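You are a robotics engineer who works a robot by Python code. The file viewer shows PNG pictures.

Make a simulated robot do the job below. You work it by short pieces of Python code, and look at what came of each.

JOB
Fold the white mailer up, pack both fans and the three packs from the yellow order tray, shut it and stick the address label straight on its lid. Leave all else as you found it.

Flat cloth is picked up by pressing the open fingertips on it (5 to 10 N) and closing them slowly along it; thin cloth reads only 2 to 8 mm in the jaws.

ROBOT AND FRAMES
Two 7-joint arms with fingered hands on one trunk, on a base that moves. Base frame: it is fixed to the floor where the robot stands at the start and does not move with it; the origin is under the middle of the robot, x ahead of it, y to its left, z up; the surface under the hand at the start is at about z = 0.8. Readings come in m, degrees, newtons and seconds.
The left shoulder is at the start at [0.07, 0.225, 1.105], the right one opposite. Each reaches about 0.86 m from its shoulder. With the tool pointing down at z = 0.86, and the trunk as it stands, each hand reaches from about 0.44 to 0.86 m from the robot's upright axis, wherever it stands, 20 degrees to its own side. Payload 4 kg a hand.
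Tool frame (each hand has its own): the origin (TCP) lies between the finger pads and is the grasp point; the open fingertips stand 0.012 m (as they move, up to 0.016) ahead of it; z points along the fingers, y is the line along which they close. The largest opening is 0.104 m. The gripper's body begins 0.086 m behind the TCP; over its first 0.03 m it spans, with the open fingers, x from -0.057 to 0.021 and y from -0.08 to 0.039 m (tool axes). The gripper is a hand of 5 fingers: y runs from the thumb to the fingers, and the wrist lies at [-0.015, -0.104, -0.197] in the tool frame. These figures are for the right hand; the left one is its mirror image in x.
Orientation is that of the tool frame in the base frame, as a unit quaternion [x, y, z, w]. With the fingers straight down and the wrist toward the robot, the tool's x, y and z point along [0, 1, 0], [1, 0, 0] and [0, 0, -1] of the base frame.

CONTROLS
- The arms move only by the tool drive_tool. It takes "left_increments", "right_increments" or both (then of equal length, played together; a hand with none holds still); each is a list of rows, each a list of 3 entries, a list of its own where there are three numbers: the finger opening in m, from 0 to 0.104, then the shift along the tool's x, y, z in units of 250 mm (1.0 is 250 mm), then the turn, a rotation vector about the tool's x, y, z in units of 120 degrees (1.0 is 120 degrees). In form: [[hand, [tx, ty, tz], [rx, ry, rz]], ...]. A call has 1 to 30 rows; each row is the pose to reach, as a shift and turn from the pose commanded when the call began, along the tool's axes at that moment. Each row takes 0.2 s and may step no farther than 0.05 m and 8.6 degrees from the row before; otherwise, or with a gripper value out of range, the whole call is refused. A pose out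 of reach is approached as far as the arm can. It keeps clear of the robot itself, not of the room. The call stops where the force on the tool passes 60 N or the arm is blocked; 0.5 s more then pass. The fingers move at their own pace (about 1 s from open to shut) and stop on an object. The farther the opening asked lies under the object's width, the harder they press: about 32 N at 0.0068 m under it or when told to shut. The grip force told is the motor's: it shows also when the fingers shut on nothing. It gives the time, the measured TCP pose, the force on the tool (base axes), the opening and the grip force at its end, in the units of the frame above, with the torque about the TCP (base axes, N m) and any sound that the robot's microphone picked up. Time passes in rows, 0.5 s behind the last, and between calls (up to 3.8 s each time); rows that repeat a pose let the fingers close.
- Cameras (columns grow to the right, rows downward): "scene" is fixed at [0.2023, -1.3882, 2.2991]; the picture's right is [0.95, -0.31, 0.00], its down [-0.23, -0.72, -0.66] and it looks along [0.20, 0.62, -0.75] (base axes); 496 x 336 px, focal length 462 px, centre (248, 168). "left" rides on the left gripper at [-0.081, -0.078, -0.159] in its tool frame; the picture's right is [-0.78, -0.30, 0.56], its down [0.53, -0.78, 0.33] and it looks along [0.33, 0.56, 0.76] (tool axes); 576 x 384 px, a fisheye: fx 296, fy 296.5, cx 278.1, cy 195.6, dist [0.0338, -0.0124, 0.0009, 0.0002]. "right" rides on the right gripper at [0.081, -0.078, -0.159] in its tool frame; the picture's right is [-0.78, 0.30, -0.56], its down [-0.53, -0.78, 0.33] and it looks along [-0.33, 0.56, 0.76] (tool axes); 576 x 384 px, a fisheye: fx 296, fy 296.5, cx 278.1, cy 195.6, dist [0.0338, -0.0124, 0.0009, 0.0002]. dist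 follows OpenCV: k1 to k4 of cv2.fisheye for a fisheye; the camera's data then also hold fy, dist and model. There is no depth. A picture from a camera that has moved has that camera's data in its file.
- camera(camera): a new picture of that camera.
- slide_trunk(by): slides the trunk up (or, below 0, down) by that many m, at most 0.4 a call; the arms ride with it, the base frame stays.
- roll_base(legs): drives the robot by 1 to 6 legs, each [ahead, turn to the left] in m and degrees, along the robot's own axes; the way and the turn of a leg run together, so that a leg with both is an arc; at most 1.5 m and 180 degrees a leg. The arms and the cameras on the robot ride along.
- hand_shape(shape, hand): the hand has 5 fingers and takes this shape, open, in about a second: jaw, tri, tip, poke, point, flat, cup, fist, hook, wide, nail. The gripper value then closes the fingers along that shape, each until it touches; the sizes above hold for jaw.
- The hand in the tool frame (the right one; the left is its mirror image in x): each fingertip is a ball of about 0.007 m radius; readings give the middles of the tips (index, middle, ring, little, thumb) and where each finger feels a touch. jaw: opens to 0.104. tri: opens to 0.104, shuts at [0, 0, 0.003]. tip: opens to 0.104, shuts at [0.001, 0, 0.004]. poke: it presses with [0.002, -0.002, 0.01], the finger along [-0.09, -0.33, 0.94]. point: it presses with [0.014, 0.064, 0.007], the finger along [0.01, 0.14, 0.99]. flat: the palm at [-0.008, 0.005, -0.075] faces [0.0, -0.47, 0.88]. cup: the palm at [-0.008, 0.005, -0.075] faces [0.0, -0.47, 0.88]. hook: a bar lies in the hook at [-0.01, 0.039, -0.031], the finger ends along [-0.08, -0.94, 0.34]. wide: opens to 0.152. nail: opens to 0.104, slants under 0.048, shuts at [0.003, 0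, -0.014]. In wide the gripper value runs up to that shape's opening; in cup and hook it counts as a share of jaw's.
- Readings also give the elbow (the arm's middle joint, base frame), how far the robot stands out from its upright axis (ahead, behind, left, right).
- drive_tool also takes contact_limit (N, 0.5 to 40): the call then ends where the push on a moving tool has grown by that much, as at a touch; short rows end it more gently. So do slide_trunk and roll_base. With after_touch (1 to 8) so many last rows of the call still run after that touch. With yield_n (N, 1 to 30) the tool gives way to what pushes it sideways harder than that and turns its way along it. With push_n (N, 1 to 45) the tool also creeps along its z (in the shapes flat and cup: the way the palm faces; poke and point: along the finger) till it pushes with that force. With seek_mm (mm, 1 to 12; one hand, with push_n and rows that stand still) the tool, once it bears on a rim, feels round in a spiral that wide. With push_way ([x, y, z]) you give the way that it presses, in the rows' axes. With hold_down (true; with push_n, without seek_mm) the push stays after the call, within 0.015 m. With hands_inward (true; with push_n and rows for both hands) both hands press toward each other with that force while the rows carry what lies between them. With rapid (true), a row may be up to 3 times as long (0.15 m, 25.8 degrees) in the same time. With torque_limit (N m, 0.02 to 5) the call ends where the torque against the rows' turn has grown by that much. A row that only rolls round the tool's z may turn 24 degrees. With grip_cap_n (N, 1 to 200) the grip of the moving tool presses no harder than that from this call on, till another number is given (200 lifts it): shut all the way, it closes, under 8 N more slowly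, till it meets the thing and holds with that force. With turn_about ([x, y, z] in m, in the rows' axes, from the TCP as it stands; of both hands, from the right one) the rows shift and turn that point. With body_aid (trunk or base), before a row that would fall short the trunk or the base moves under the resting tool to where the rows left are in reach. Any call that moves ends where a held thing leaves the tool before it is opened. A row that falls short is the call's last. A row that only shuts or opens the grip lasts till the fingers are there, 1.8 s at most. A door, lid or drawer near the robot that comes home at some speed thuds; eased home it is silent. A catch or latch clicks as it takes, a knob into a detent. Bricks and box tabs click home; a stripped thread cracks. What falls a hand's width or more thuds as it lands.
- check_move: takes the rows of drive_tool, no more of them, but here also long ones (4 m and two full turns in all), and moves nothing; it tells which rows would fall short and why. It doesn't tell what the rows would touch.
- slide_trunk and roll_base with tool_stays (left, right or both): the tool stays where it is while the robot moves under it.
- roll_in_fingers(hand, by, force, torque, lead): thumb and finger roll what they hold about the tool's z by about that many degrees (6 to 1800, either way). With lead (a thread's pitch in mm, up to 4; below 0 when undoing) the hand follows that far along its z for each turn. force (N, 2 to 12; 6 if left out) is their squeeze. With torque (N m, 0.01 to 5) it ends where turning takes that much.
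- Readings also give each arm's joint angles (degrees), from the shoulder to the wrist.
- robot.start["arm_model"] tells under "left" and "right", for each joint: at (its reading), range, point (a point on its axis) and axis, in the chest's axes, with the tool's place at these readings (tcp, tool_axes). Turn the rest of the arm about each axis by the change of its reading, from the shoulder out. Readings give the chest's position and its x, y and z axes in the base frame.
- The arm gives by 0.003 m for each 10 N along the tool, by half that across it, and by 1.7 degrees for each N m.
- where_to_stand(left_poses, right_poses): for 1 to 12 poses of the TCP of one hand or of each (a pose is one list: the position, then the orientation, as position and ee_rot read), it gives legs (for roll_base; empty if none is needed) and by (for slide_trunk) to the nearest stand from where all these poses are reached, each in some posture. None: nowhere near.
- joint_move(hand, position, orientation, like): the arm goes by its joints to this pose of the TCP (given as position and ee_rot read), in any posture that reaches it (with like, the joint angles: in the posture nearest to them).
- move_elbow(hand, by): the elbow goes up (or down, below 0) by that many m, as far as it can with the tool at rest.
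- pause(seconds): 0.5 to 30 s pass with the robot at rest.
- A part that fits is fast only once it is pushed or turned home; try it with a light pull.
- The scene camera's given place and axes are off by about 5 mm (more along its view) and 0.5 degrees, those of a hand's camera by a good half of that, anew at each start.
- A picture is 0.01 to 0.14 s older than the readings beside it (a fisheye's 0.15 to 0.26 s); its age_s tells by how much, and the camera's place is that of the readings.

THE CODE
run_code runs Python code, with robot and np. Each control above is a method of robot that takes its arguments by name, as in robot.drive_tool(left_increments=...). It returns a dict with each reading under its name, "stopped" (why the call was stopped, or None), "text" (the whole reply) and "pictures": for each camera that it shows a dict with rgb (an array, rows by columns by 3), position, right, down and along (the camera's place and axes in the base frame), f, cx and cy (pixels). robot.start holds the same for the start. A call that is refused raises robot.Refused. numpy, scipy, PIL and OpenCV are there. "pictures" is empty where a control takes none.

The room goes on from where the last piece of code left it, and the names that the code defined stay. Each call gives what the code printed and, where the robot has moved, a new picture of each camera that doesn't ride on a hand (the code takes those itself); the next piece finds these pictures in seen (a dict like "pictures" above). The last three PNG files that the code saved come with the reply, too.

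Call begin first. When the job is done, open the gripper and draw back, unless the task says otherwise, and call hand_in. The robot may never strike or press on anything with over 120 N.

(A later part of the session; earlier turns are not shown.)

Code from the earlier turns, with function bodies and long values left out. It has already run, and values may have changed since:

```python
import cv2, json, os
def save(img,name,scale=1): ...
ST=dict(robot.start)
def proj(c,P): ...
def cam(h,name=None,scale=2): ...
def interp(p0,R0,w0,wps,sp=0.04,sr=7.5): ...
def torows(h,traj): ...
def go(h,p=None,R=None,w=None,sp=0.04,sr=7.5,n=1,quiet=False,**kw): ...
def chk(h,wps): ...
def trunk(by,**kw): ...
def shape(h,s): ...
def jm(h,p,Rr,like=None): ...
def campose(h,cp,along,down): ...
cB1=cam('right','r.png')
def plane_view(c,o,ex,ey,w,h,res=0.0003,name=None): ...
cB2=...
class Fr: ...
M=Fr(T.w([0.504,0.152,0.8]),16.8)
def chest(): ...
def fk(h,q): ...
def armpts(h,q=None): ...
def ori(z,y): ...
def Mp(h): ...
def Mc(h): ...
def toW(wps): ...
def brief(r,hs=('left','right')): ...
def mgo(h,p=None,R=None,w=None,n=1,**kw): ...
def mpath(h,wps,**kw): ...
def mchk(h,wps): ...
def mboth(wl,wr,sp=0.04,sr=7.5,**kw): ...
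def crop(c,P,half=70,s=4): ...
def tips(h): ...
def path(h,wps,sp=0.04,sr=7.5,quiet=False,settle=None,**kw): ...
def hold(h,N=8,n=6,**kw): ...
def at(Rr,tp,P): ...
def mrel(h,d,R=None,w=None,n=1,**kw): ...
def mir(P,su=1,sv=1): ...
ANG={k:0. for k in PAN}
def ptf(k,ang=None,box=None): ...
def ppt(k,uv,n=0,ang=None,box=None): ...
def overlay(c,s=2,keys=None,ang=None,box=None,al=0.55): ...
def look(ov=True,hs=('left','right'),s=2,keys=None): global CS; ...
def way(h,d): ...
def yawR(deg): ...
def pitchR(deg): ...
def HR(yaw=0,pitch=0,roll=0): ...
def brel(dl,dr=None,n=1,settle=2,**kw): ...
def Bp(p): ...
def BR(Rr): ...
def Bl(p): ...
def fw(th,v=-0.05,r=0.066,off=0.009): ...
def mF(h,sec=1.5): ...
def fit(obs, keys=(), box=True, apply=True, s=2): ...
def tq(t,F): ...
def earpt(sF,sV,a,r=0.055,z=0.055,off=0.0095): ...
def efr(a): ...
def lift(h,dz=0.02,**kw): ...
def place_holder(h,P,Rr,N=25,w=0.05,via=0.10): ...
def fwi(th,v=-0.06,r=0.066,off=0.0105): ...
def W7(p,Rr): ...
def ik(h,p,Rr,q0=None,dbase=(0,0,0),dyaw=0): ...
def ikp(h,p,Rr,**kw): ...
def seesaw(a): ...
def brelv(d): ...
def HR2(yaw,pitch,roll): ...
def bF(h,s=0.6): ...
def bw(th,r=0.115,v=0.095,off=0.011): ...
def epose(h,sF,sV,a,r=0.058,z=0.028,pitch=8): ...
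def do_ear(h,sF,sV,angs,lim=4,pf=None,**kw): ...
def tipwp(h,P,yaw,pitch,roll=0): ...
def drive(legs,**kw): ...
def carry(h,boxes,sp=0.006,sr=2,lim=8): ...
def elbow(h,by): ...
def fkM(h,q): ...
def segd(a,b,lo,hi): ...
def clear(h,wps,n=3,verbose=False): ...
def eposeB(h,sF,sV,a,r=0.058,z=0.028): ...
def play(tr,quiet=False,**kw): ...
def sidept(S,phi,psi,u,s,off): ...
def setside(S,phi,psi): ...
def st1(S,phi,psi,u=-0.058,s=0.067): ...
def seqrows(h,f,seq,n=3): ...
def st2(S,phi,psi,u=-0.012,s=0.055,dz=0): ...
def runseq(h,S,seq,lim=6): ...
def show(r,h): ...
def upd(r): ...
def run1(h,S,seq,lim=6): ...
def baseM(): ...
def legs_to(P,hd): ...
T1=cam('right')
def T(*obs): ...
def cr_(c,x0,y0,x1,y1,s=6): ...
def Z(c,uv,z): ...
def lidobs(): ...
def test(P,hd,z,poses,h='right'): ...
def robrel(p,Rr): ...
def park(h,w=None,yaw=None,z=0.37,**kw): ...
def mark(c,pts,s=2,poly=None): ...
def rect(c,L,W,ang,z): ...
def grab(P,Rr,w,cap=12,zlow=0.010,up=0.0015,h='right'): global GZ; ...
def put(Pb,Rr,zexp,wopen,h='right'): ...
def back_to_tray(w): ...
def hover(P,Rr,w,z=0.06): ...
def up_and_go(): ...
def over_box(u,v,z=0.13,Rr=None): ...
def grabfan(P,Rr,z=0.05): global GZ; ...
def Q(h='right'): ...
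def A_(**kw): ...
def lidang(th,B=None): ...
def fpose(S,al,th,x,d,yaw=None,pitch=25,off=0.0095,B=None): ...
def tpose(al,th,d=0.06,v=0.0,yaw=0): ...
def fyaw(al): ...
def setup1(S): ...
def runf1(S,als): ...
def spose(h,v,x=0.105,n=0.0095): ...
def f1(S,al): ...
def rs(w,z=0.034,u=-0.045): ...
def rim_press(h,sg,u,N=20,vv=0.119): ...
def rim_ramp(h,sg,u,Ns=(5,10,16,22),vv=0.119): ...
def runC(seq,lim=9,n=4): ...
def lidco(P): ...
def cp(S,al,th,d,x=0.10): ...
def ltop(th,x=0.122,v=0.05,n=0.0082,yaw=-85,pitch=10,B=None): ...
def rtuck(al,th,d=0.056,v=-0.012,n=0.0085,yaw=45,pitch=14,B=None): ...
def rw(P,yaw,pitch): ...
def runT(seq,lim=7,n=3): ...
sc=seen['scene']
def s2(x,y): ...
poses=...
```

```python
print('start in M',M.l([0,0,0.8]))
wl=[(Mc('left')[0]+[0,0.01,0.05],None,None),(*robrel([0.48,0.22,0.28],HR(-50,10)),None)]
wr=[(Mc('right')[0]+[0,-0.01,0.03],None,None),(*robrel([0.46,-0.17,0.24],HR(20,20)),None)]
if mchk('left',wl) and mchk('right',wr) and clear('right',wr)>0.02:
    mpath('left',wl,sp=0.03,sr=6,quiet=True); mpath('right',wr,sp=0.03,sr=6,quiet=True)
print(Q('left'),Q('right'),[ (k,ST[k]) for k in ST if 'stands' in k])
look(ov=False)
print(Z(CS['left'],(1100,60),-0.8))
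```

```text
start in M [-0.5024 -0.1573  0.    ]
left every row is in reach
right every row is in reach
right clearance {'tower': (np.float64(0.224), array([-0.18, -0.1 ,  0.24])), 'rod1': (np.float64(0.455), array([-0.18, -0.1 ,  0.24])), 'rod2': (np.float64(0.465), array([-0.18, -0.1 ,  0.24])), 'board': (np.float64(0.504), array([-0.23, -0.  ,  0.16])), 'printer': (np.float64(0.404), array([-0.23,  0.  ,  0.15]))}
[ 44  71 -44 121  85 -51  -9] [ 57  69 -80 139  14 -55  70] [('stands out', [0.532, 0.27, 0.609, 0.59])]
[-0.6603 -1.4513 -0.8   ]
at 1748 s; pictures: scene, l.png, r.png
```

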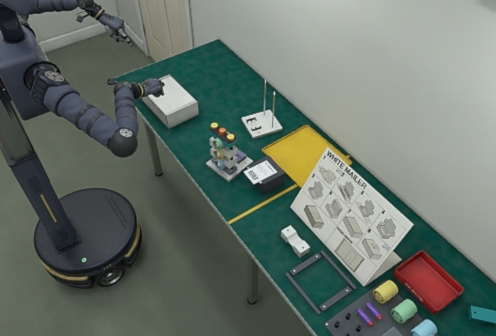

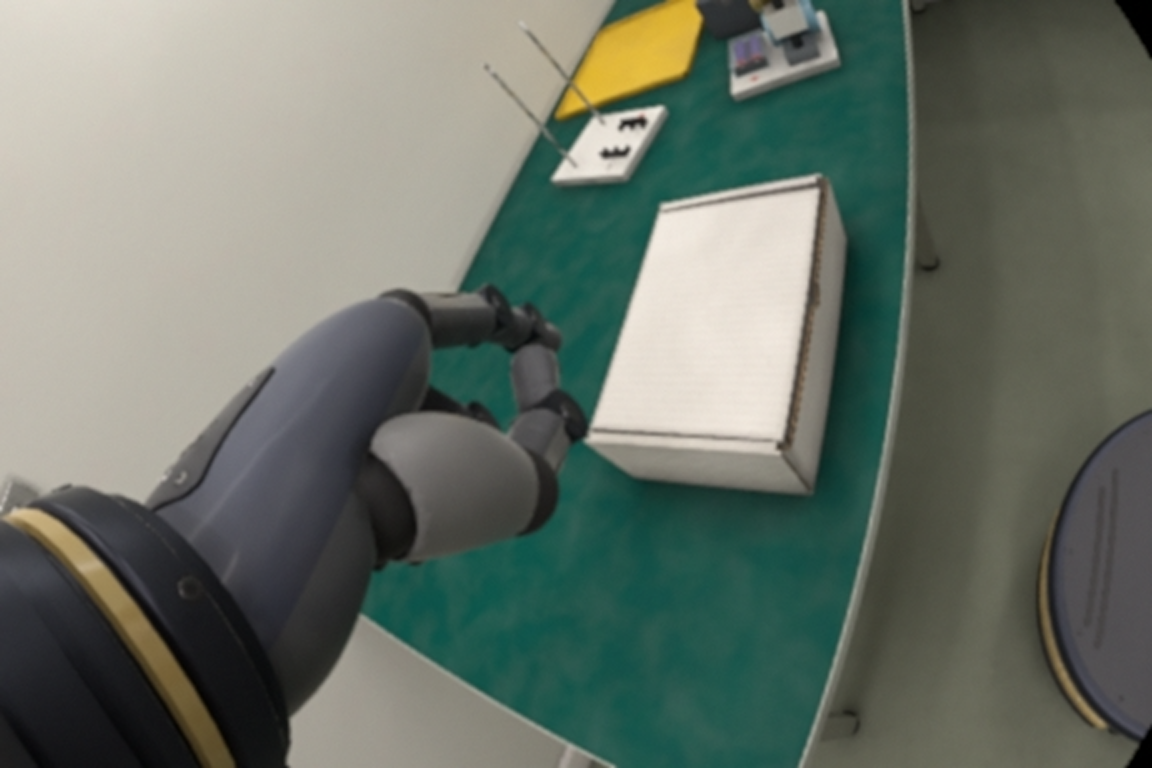

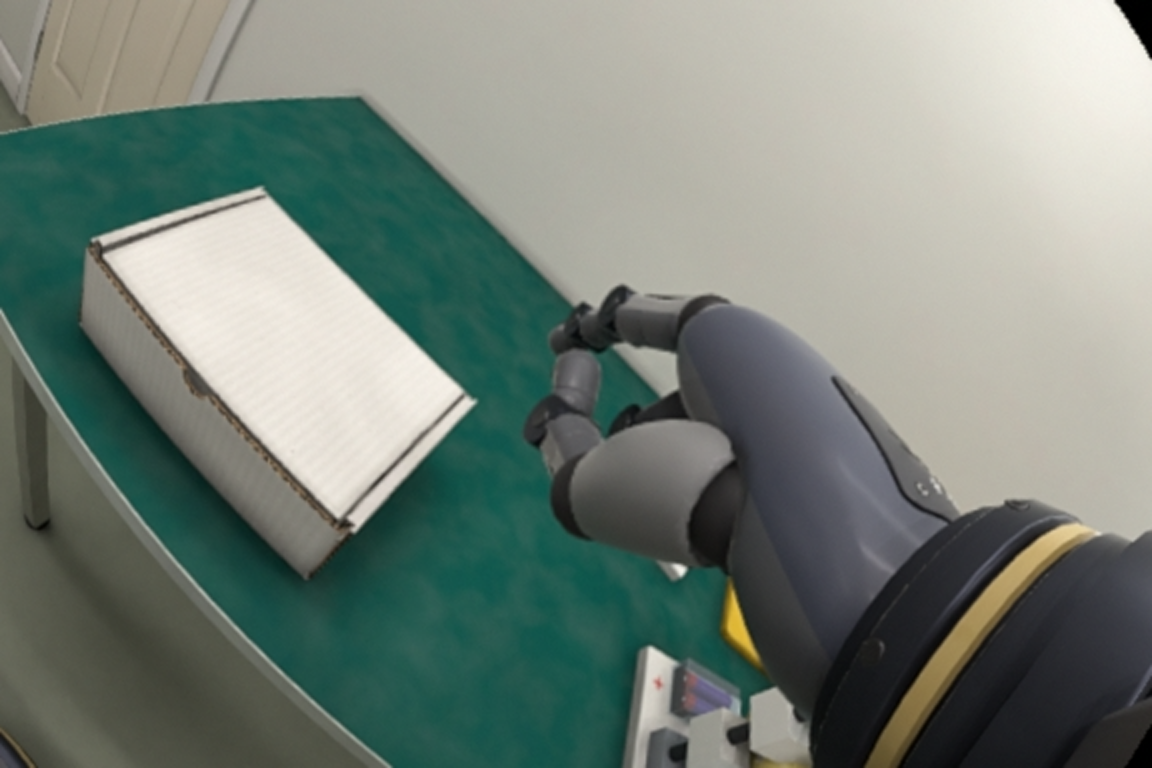

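```python
L,Rc=CS['left'],CS['right']; BXL,BXR=L,Rc
ANG.update(lid=90,B=91,F=86,fL=89,fR=89,tuck=89)
obs=[(L,'oL',(-0.082,0.124),(813,493)),(L,'oL',(0.082,0.124),(634,477)),(L,'oR',(-0.082,-0.124),(846,243)),(L,'lid',(0.3165,0.1125),(779,440)),(L,'lid',(0.3165,-0.1125),(818,185)),(L,'lid',(0.1595,-0.1125),(662,211)),(L,'lid',(0.1595,0.1125),(591,428)),
(Rc,'oR',(-0.082,-0.124),(308,578)),(Rc,'oL',(-0.082,0.124),(81,326)),(Rc,'lid',(0.3165,0.1125),(105,253)),(Rc,'lid',(0.3165,-0.1125),(339,517)),(Rc,'lid',(0.1595,-0.1125),(464,393)),(Rc,'lid',(0.1595,0.1125),(267,196))]
fit(obs,keys=('lid','B'))
for a,b_ in (((779,440),(105,253)),((818,185),(339,517)),((662,211),(464,393)),((591,428),(267,196))): print(T((L,a),(Rc,b_)))
r=drive([[-0.14,0],[0,-90],[0.435,0],[0,90]])
```

```text
box [-0.0512  0.0722  2.3367] {'lid': np.float64(89.5), 'B': np.float64(91.6)} res [-1. -1.  2. -3.  1. -7.  2. -3. -0.  4. -0.  3.  3. -2. -1. -1. -1. -4.  1.  1. -1. -5. -3. -2.  1.  3.]
(array([-0.1335,  0.1835,  0.0765]), [0.0001, 0.0001])
(array([-0.1263, -0.0461,  0.0786]), [0.001, 0.001])
(array([ 0.0314, -0.04  ,  0.0816]), [0.0001, 0.0001])
(array([0.023 , 0.1908, 0.0819]), [0.0005, 0.0005])
t=1759.5 stopped=None
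  left pM=[-0.2963 -0.1476  0.2806] FM=[-0.9  1.   0.4] MM=[0.01 0.03 0.02] w=0.0001 g=0.1 q=[ 44  71 -44 121  85 -52  -9]
  right pM=[-0.3234 -0.5389  0.2403] FM=[0.7 0.4 0.5] MM=[ 0.02 -0.01 -0.01] w=0.0961 g=0.0 q=[ 60  69 -82 139  15 -55  71]
base in M [-0.7799 -0.3564] -1.0
at 1759 s; pictures: scene
```

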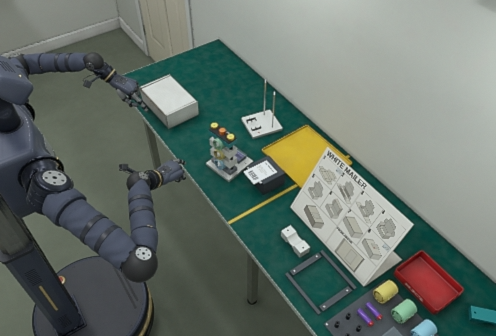

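```python
shape('right','tri')
trunk(-0.15)
w=[(np.array([-0.24,-0.58,0.15]),HR(8,40),0.05),(np.array([-0.13,-0.59,0.16]),HR(0,50),0.05)]
if mchk('right',w) and clear('right',w)>0.02:
    r=mpath('right',w,sp=0.03,sr=6,quiet=True); print(r['stopped'],Q('right'))
print(np.array(ST['right_fingertips']))
P1=cam('right','r.png')
```

```text
right tri [[0.0082, 0.0585, 0.0033], [-0.0081, 0.0538, 0.006], [-0.0249, -0.0077, -0.0563], [-0.0366, -0.0088, -0.0625], [0.0015, -0.0556, 0.0028]] 0.0944
t=1762.7 stopped=None
  left pM=[-0.295  -0.1479  0.1302] FM=[ 0.8 -0.   0.3] MM=[-0.04  0.02  0.04] w=0.0001 g=0.1 q=[ 44  71 -44 121  85 -52  -8]
  right pM=[-0.3244 -0.5394  0.0903] FM=[-0.4  0.7  0.6] MM=[ 0.01 -0.    0.03] w=0.0943 g=0.1 q=[ 59  69 -82 139  15 -55  71]
right every row is in reach
right clearance {'tower': (np.float64(0.118), array([-0.13, -0.59,  0.16])), 'rod1': (np.float64(0.547), array([-0.13, -0.59,  0.16])), 'rod2': (np.float64(0.481), array([-0.13, -0.59,  0.16])), 'board': (np.float64(0.22), array([-0.13, -0.59,  0.16])), 'printer': (np.float64(0.153), array([-0.13, -0.59,  0.16]))}
None [ 56  54 -73 112 -20 -54  92]
[[ 0.0076  0.0321  0.0041]
 [-0.0083  0.0314  0.0041]
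 [-0.0248 -0.0071 -0.0549]
 [-0.0371 -0.0079 -0.0617]
 [ 0.0001 -0.033   0.0032]]
at 1765 s; pictures: scene, r.png
```

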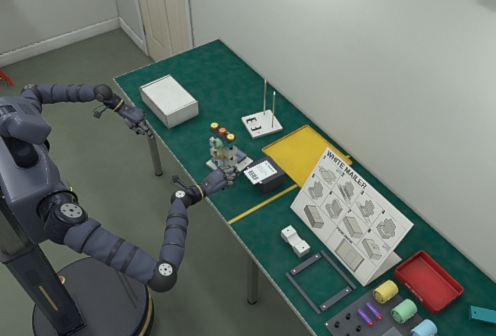

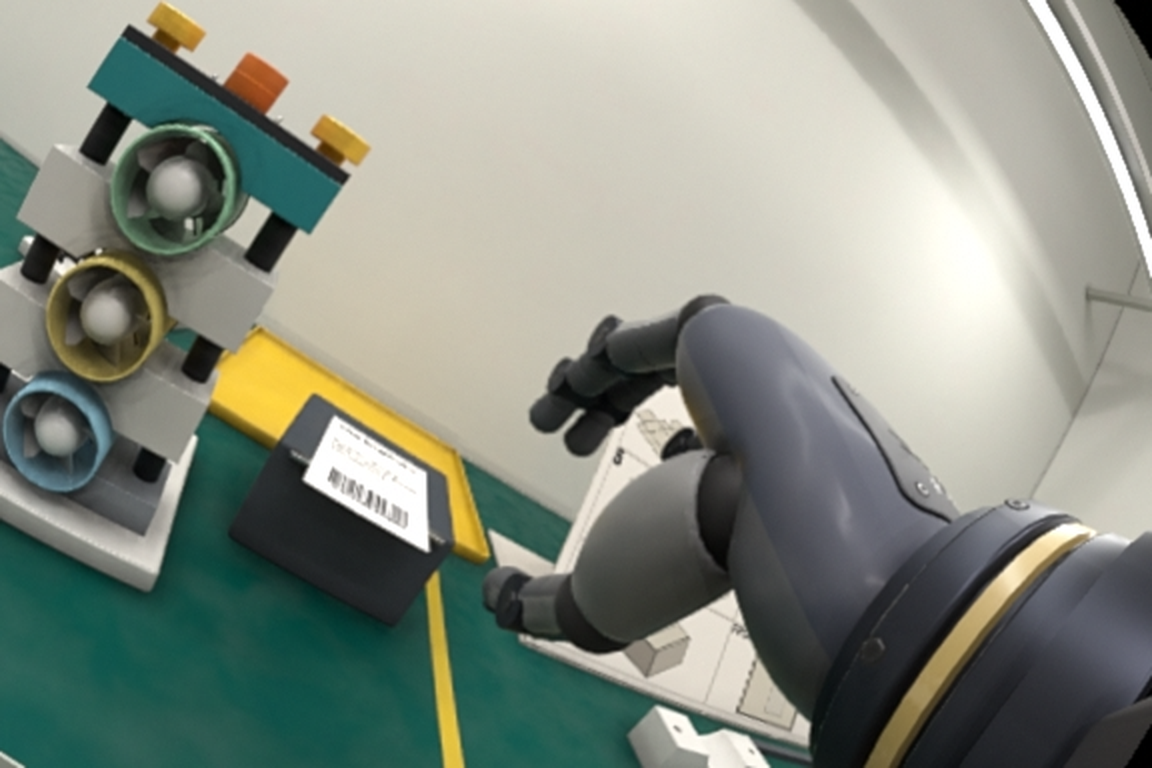

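```python
w=[(np.array([-0.05,-0.625,0.17]),HR(0,22),0.05)]
if mchk('right',w) and clear('right',w)>0.02:
    r=mpath('right',w,sp=0.03,sr=6,quiet=True,contact_limit=6); print(r['stopped'],Q('right'))
robot.pause(seconds=0.6)
P2=cam('right','a.png')
w=[(np.array([-0.10,-0.59,0.14]),HR(0,45),0.05),(np.array([-0.075,-0.565,0.09]),HR(0,60),0.04)]
if mchk('right',w) and clear('right',w)>0.02:
    r=mpath('right',w,sp=0.03,sr=6,quiet=True,contact_limit=6); print(r['stopped'],Q('right'))
upd(robot.pause(seconds=0.6))
P3=cam('right','b.png')
```

```text
right every row is in reach
right clearance {'tower': (np.float64(0.096), array([-0.05, -0.62,  0.17])), 'rod1': (np.float64(0.486), array([-0.05, -0.62,  0.17])), 'rod2': (np.float64(0.408), array([-0.05, -0.62,  0.17])), 'board': (np.float64(0.102), array([-0.05, -0.62,  0.17])), 'printer': (np.float64(0.115), array([-0.05, -0.62,  0.17]))}
None [ 80  46 -80  85  40 -49  54]
right every row is in reach
right clearance {'tower': (np.float64(0.071), array([-0.08, -0.56,  0.09])), 'rod1': (np.float64(0.495), array([-0.08, -0.56,  0.09])), 'rod2': (np.float64(0.421), array([-0.07, -0.61,  0.16])), 'board': (np.float64(0.132), array([-0.07, -0.61,  0.16])), 'printer': (np.float64(0.073), array([-0.08, -0.56,  0.09]))}
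None [ 48  40 -72  90 -51 -50 111]
at 1776 s; pictures: scene, a.png, b.png
```

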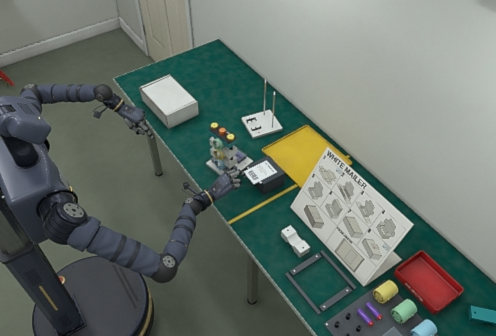

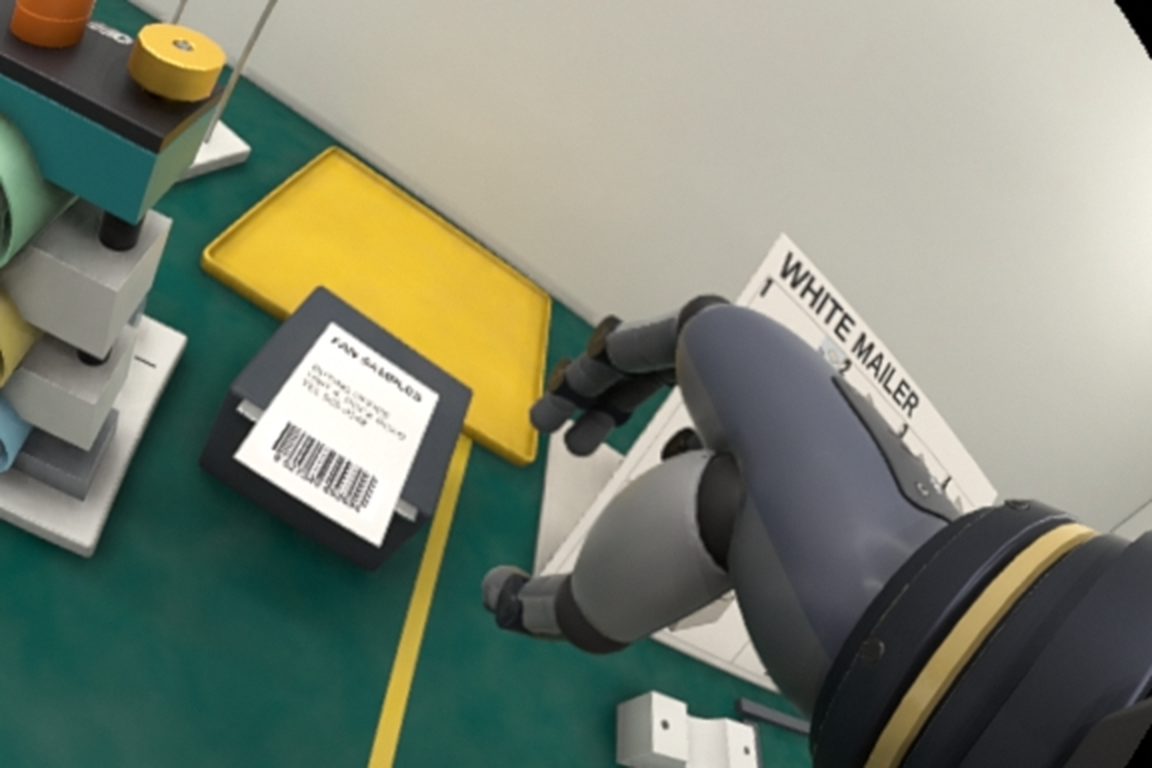

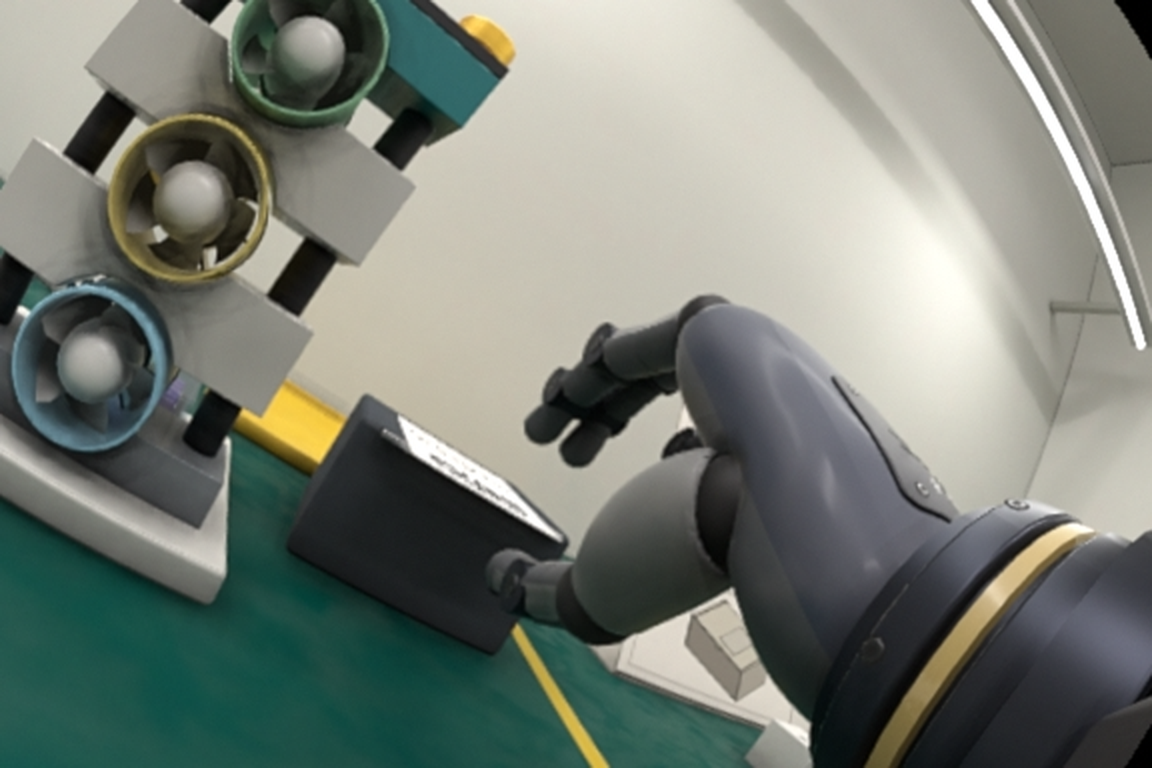

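```python
LB={}
for nm,o in (('fl',[(P1,(334,415)),(P2,(332,322)),(P3,(397,414))]),('fr',[(P1,(426,471)),(P2,(439,395))]),('nl',[(P1,(303,480)),(P2,(234,457)),(P3,(410,451))]),('nr',[(P1,(430,552)),(P2,(379,546)),(P3,(557,541))]),
   ('barL',[(P1,(291,455)),(P2,(238,410)),(P3,(381,433))]),('barR',[(P1,(443,543)),(P2,(414,521))]),('footL',[(P1,(229,532)),(P2,(199,462)),(P3,(286,546))]),('footR',[(P1,(394,627)),(P2,(372,571)),(P3,(492,654))])):
    p,res=T(*o); LB[nm]=p; print(nm,p.round(4),res)
print(np.linalg.norm(LB['fl']-LB['nl']),np.linalg.norm(LB['fr']-LB['nr']),np.linalg.norm(LB['nl']-LB['nr']),np.linalg.norm(LB['fl']-LB['fr']))
d=LB['fl']+LB['fr']-LB['nl']-LB['nr']; print(np.degrees(np.arctan2(d[1],d[0]))); d=LB['fl']-LB['fr']+LB['nl']-LB['nr']; print(np.degrees(np.arctan2(d[1],d[0]))-90)
save(cr_(P3,340,370,600,600,8),'a.png')
```

```text
fl [ 0.0874 -0.5315  0.0758] [0.001, 0.001, 0.0003]
fr [ 0.0817 -0.605   0.0785] [0.001, 0.001]
nl [-0.025  -0.5288  0.0748] [0.0004, 0.0011, 0.0008]
nr [-0.0256 -0.6037  0.074 ] [0.0013, 0.0012, 0.0014]
barL [ 0.0005 -0.5184  0.0719] [0.0007, 0.001, 0.0004]
barR [-0.004  -0.6155  0.0742] [0.0009, 0.0009]
footL [ 0.0108 -0.5092  0.0032] [0.001, 0.0007, 0.0007]
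footR [ 0.007  -0.6243  0.0019] [0.0005, 0.0007, 0.0008]
0.11239898813016554 0.10734148691543809 0.07483258712035917 0.07379820855795675
-1.0510755241580731
-2.4295913257309536
at 1776 s; pictures: a.png
```

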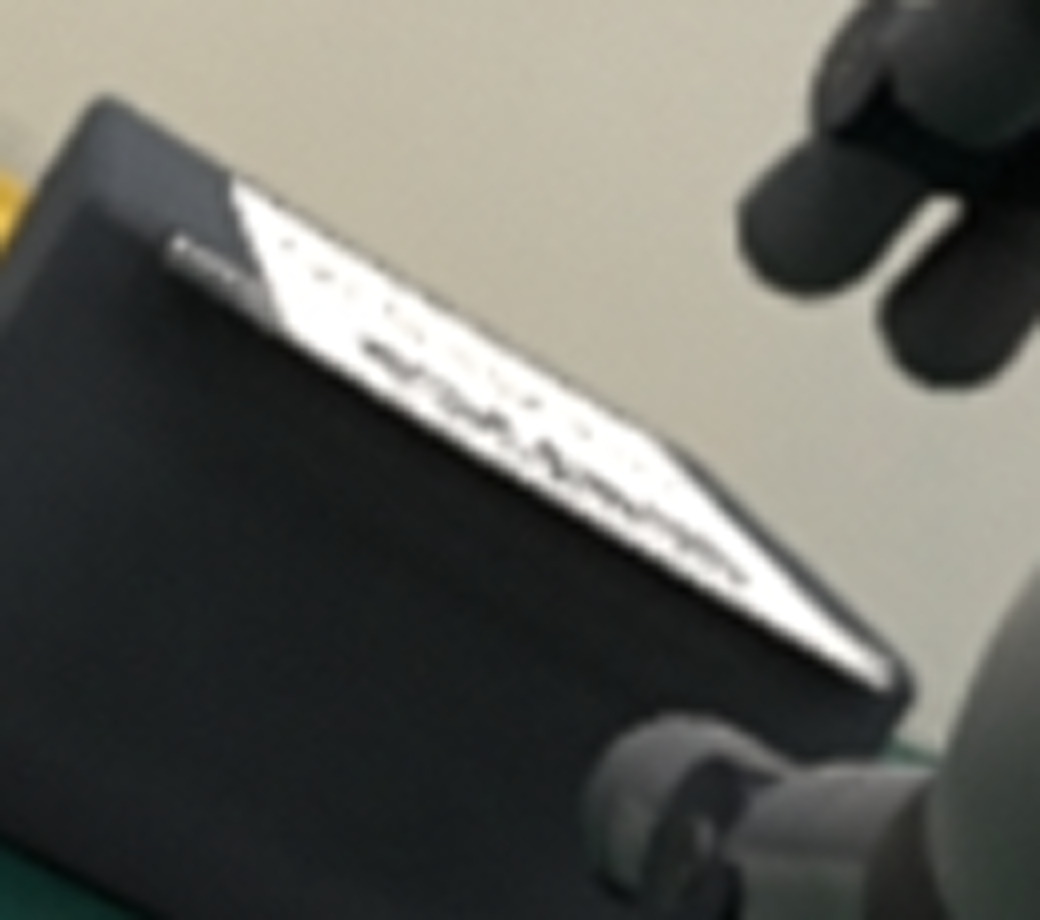

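```python
RP=HR(-1.5,68)
G=np.array([-0.0135,-0.565,0.0735])
pg=at(RP,[0,0,0.0035],G)
w=[(pg+[-0.04,0,0.006],RP,0.03),(pg+[-0.02,0,0.001],RP,0.03),(pg,RP,0.03)]
if mchk('right',w):
    clear('right',w)
    r=mpath('right',w,sp=0.01,sr=4,quiet=True,contact_limit=4); print(r['stopped'],Q('right'))
print(mF('right',0.8),tips('right').round(4),ST['right_touch'])
look(ov=False)
save(mark(CS['right'],[LB[k] for k in ('fl','fr','nl','nr')]),'r.png')
```

```text
right every row is in reach
right clearance {'tower': (np.float64(0.053), array([-0.02, -0.56,  0.07])), 'rod1': (np.float64(0.453), array([-0.02, -0.56,  0.07])), 'rod2': (np.float64(0.383), array([-0.02, -0.56,  0.07])), 'board': (np.float64(0.155), array([-0.02, -0.56,  0.07])), 'printer': (np.float64(0.016), array([-0.02, -0.56,  0.07]))}
None [ 49  29 -72  66 -70 -49 130]
[0.07 0.06 0.18] [[-0.005  -0.5589  0.0926]
 [-0.0049 -0.5759  0.0918]
 [-0.0712 -0.5896  0.0875]
 [-0.0782 -0.6016  0.0894]
 [-0.0228 -0.5655  0.0513]] None
at 1780 s; pictures: scene, l.png, r.png
```

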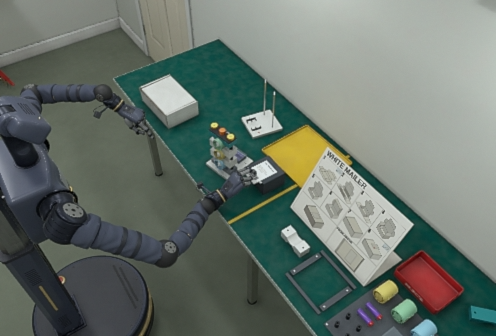

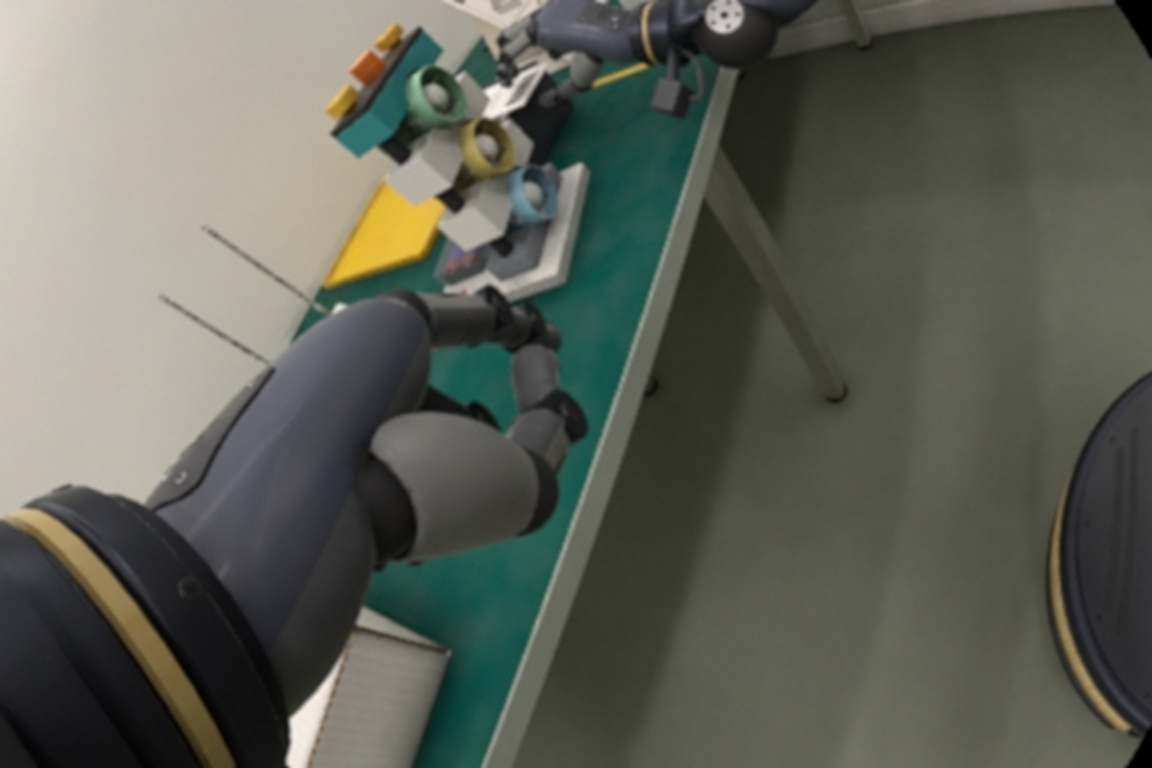

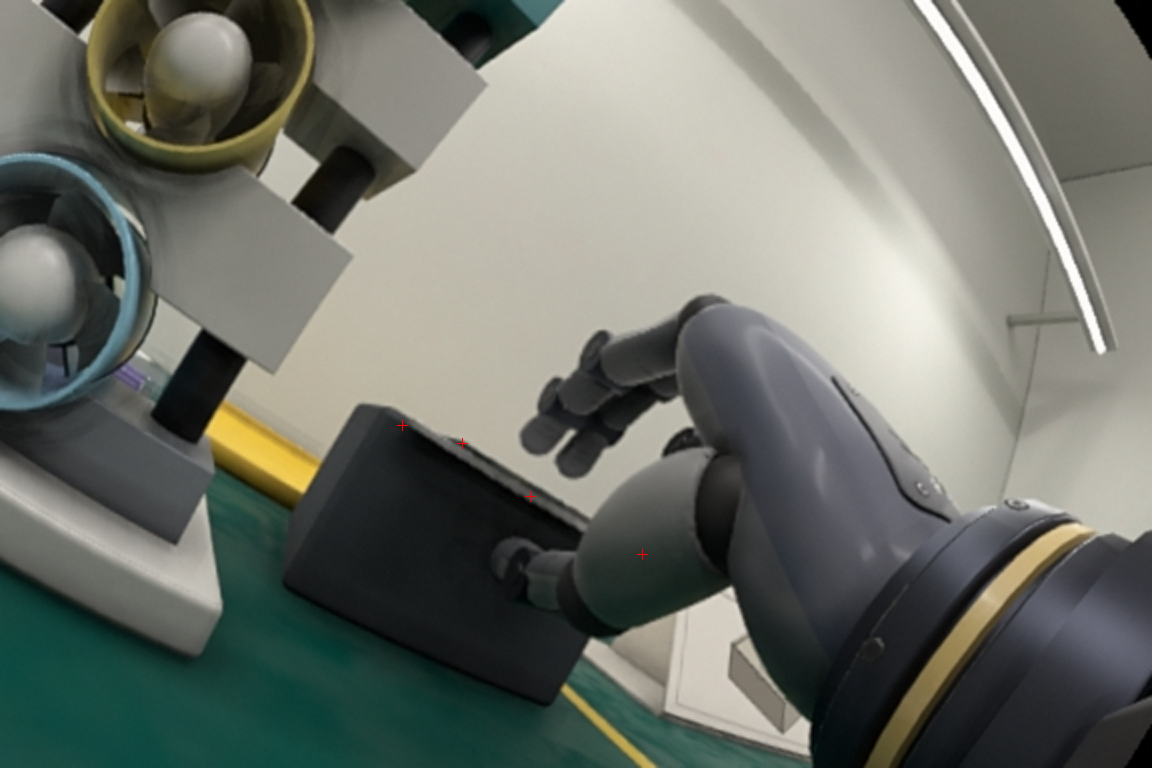

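```python
c=CS['right']
for i in (0,1,4): print(i,((proj(c,M.w(tips('right')[i]))[0]+.5)*2-.5).round(0))
im=mark(c,list(tips('right')[[0,1,4]])+[LB['nl']*(1-t)+LB['nr']*t for t in (0,.25,.5)])
save(cv2.resize(im[360:620,380:660],None,fx=4,fy=4,interpolation=cv2.INTER_CUBIC),'a.png')
im=mark(CS['left'],list(tips('right')[[0,1,4]])+[LB[k] for k in ('fl','fr','nl','nr')])
save(cv2.resize(im[0:180,440:640],None,fx=5,fy=5,interpolation=cv2.INTER_CUBIC),'b.png')
```

```text
0 [543. 438.]
1 [579. 464.]
4 [519. 565.]
at 1780 s; pictures: a.png, b.png
```

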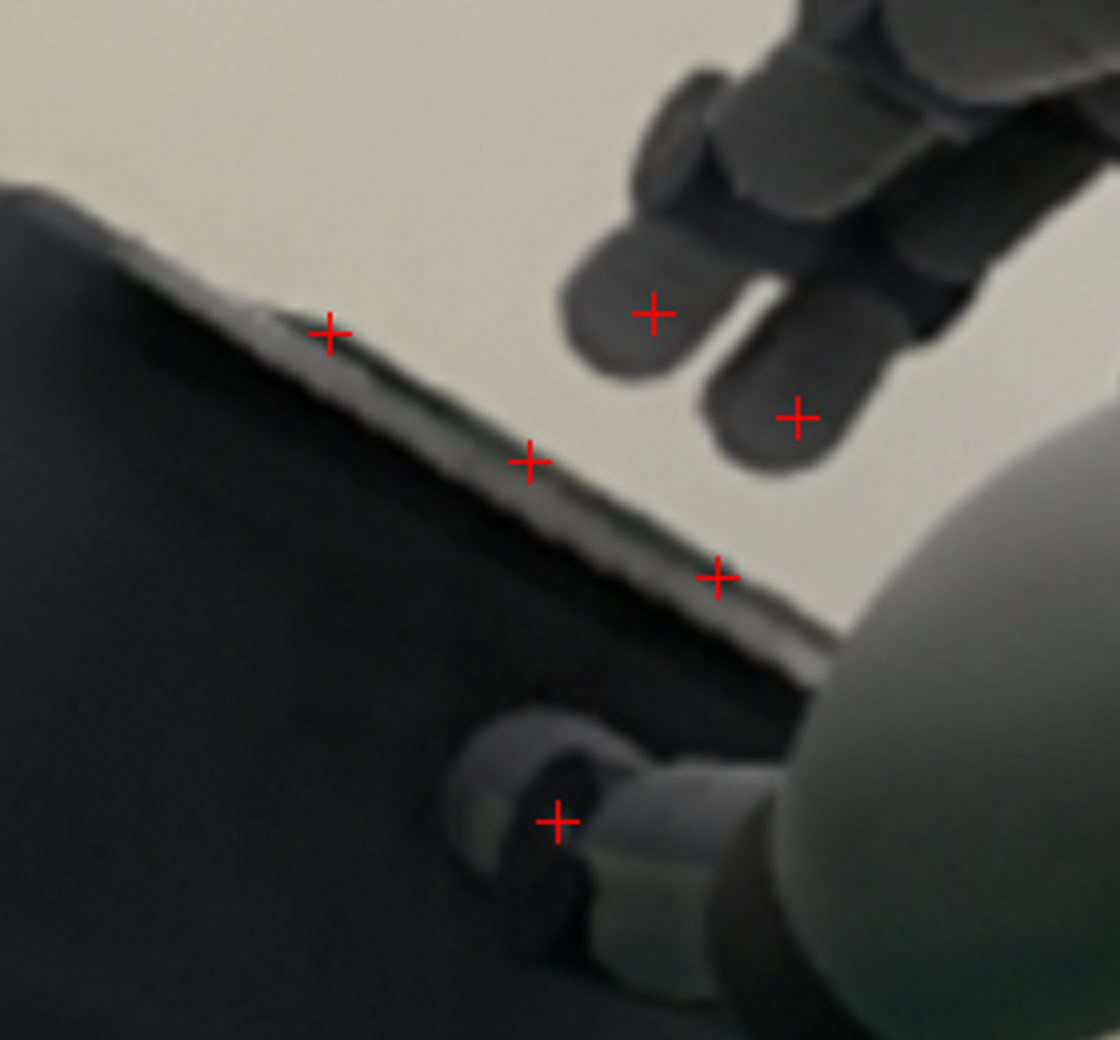

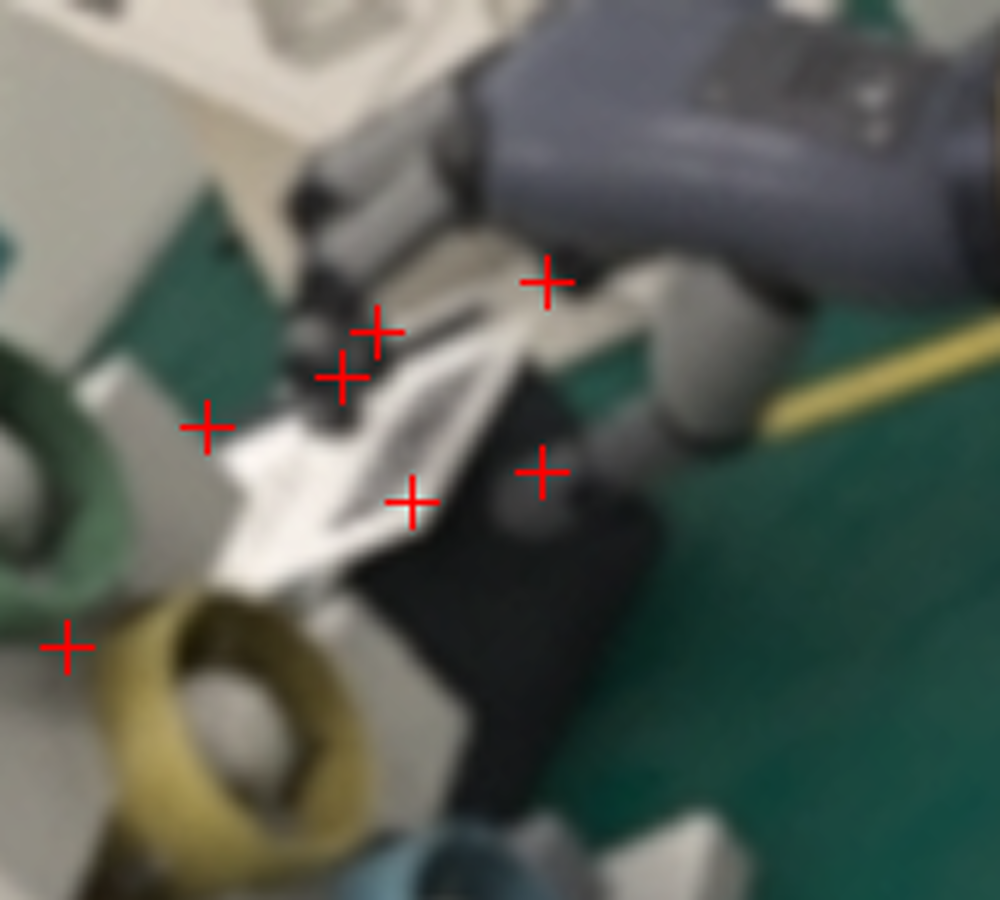

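```python
mrel('right',[0.002,0,0.0012],w=0.014,n=3,quiet=True,grip_cap_n=7)
print(tips('right').round(4)[[0,1,4]],ST['right_touch'])
r=mgo('right',w=0.0,n=6,grip_cap_n=7)
print(mF('right',1.0),np.array(ST['right_fingertips'])[[0,1,4]],ST['right_touch'],ST['right_width'])
look(ov=False)
save(cr_(CS['left'],440,0,640,180,10),'l.png')
```

```text
[[-0.0059 -0.5585  0.0856]
 [-0.0053 -0.5743  0.0862]
 [-0.0177 -0.5662  0.0598]] None
t=1783.7 stopped=None
  right pM=[-0.0133 -0.5661  0.076 ] FM=[ 1.1 -0.4  3.3] MM=[ 0.02 -0.09  0.01] w=0.0000 g=7.1 q=[ 50  28 -72  66 -70 -49 130]
  > left_mean force: [-0.02, 0.03, 0.01]
  > right_mean force: [1.17, 0.17, 1.52]
  > right_touch: [[0.0099, 0.0014, 0.0066], [-0.0069, 0.0033, 0.0082], -, -, [0.0011, -0.0018, -0.0045]]
[ 2.04 -0.76  2.59] [[ 0.0084  0.0075  0.0037]
 [-0.0081  0.0072  0.0042]
 [ 0.0013 -0.0059  0.0027]] [[0.0089, 0.0016, 0.0065], [-0.007, 0.0033, 0.0073], None, None, [0.0012, -0.0022, -0.0032]] 0.0
at 1785 s; pictures: scene, r.png, l.png
```

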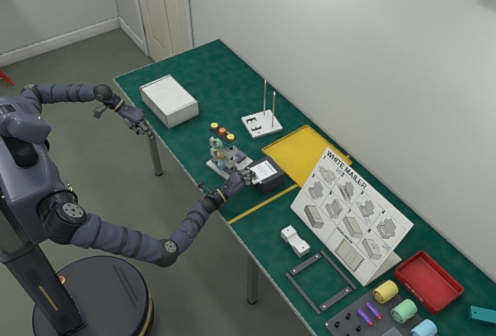

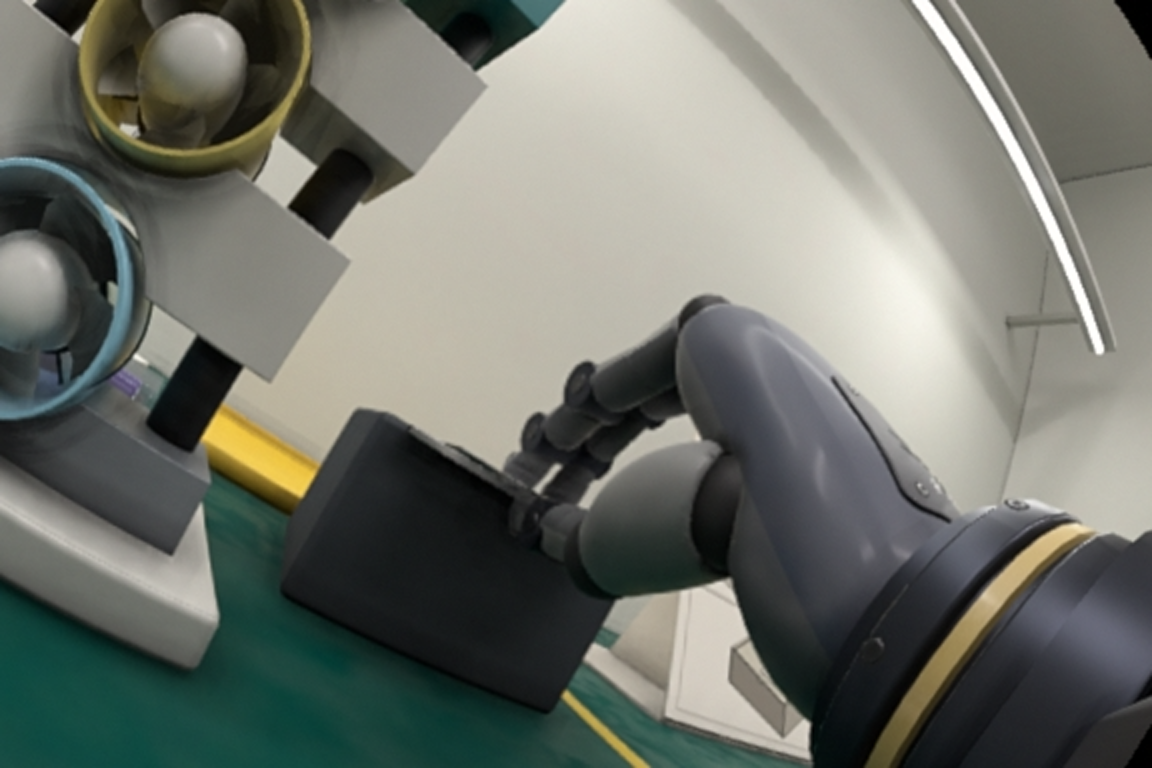

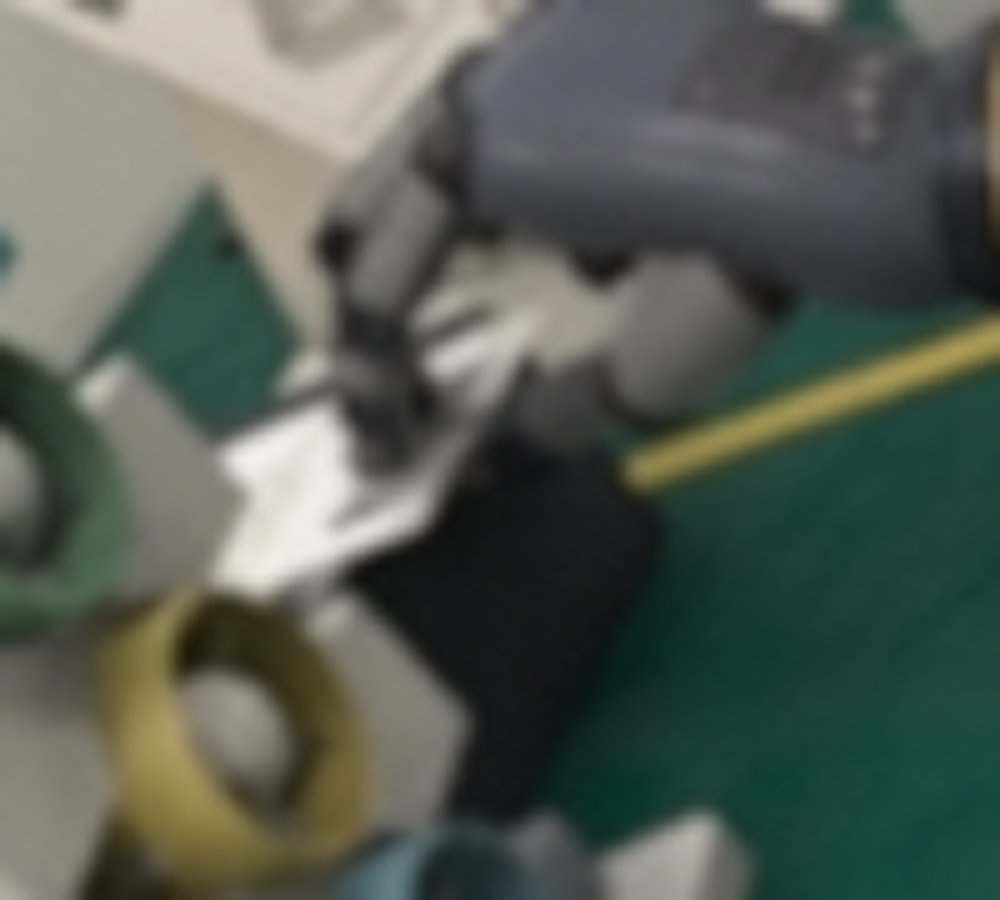

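```python
for i in range(5):
    r=mrel('right',[-0.001,0,0.002],n=2,quiet=True,contact_limit=7); f=mF('right',0.6); print(r['stopped'],f,Mp('right')[0].round(4),ST['right_touch'])
    if r['stopped'] or np.linalg.norm(f)>6: break
look(ov=False)
save(cr_(CS['left'],440,0,640,180,10),'l.png')
```

```text
None [ 2.89 -0.53  0.65] [-0.0132 -0.5659  0.0765] [[0.0083, 0.0021, 0.0057], [-0.0073, 0.0029, 0.0068], None, None, [0.0009, -0.0035, -0.0044]]
None [-0.01 -0.12  0.48] [-0.0148 -0.5652  0.0792] [[0.0092, 0.0002, 0.0049], [-0.008, 0.0017, 0.0058], None, None, [0.0013, -0.0022, -0.0021]]
None [-0.29  0.01 -0.1 ] [-0.0179 -0.5659  0.0811] [[0.0093, 0.0005, 0.0048], [-0.0077, 0.0009, 0.006], None, None, [-0.0004, -0.001, 0.0008]]
None [0.47 0.11 0.06] [-0.0183 -0.5657  0.083 ] [[0.0088, 0.0007, 0.0044], [-0.0083, 0.0009, 0.0056], None, None, [0.0008, 0.0, 0.0013]]
None [-0.07  0.38  0.68] [-0.0185 -0.5655  0.0862] [[0.0097, 0.0009, 0.0045], [-0.0081, 0.0007, 0.0064], None, None, [0.0005, -0.0006, 0.0003]]
at 1792 s; pictures: scene, r.png, l.png
```

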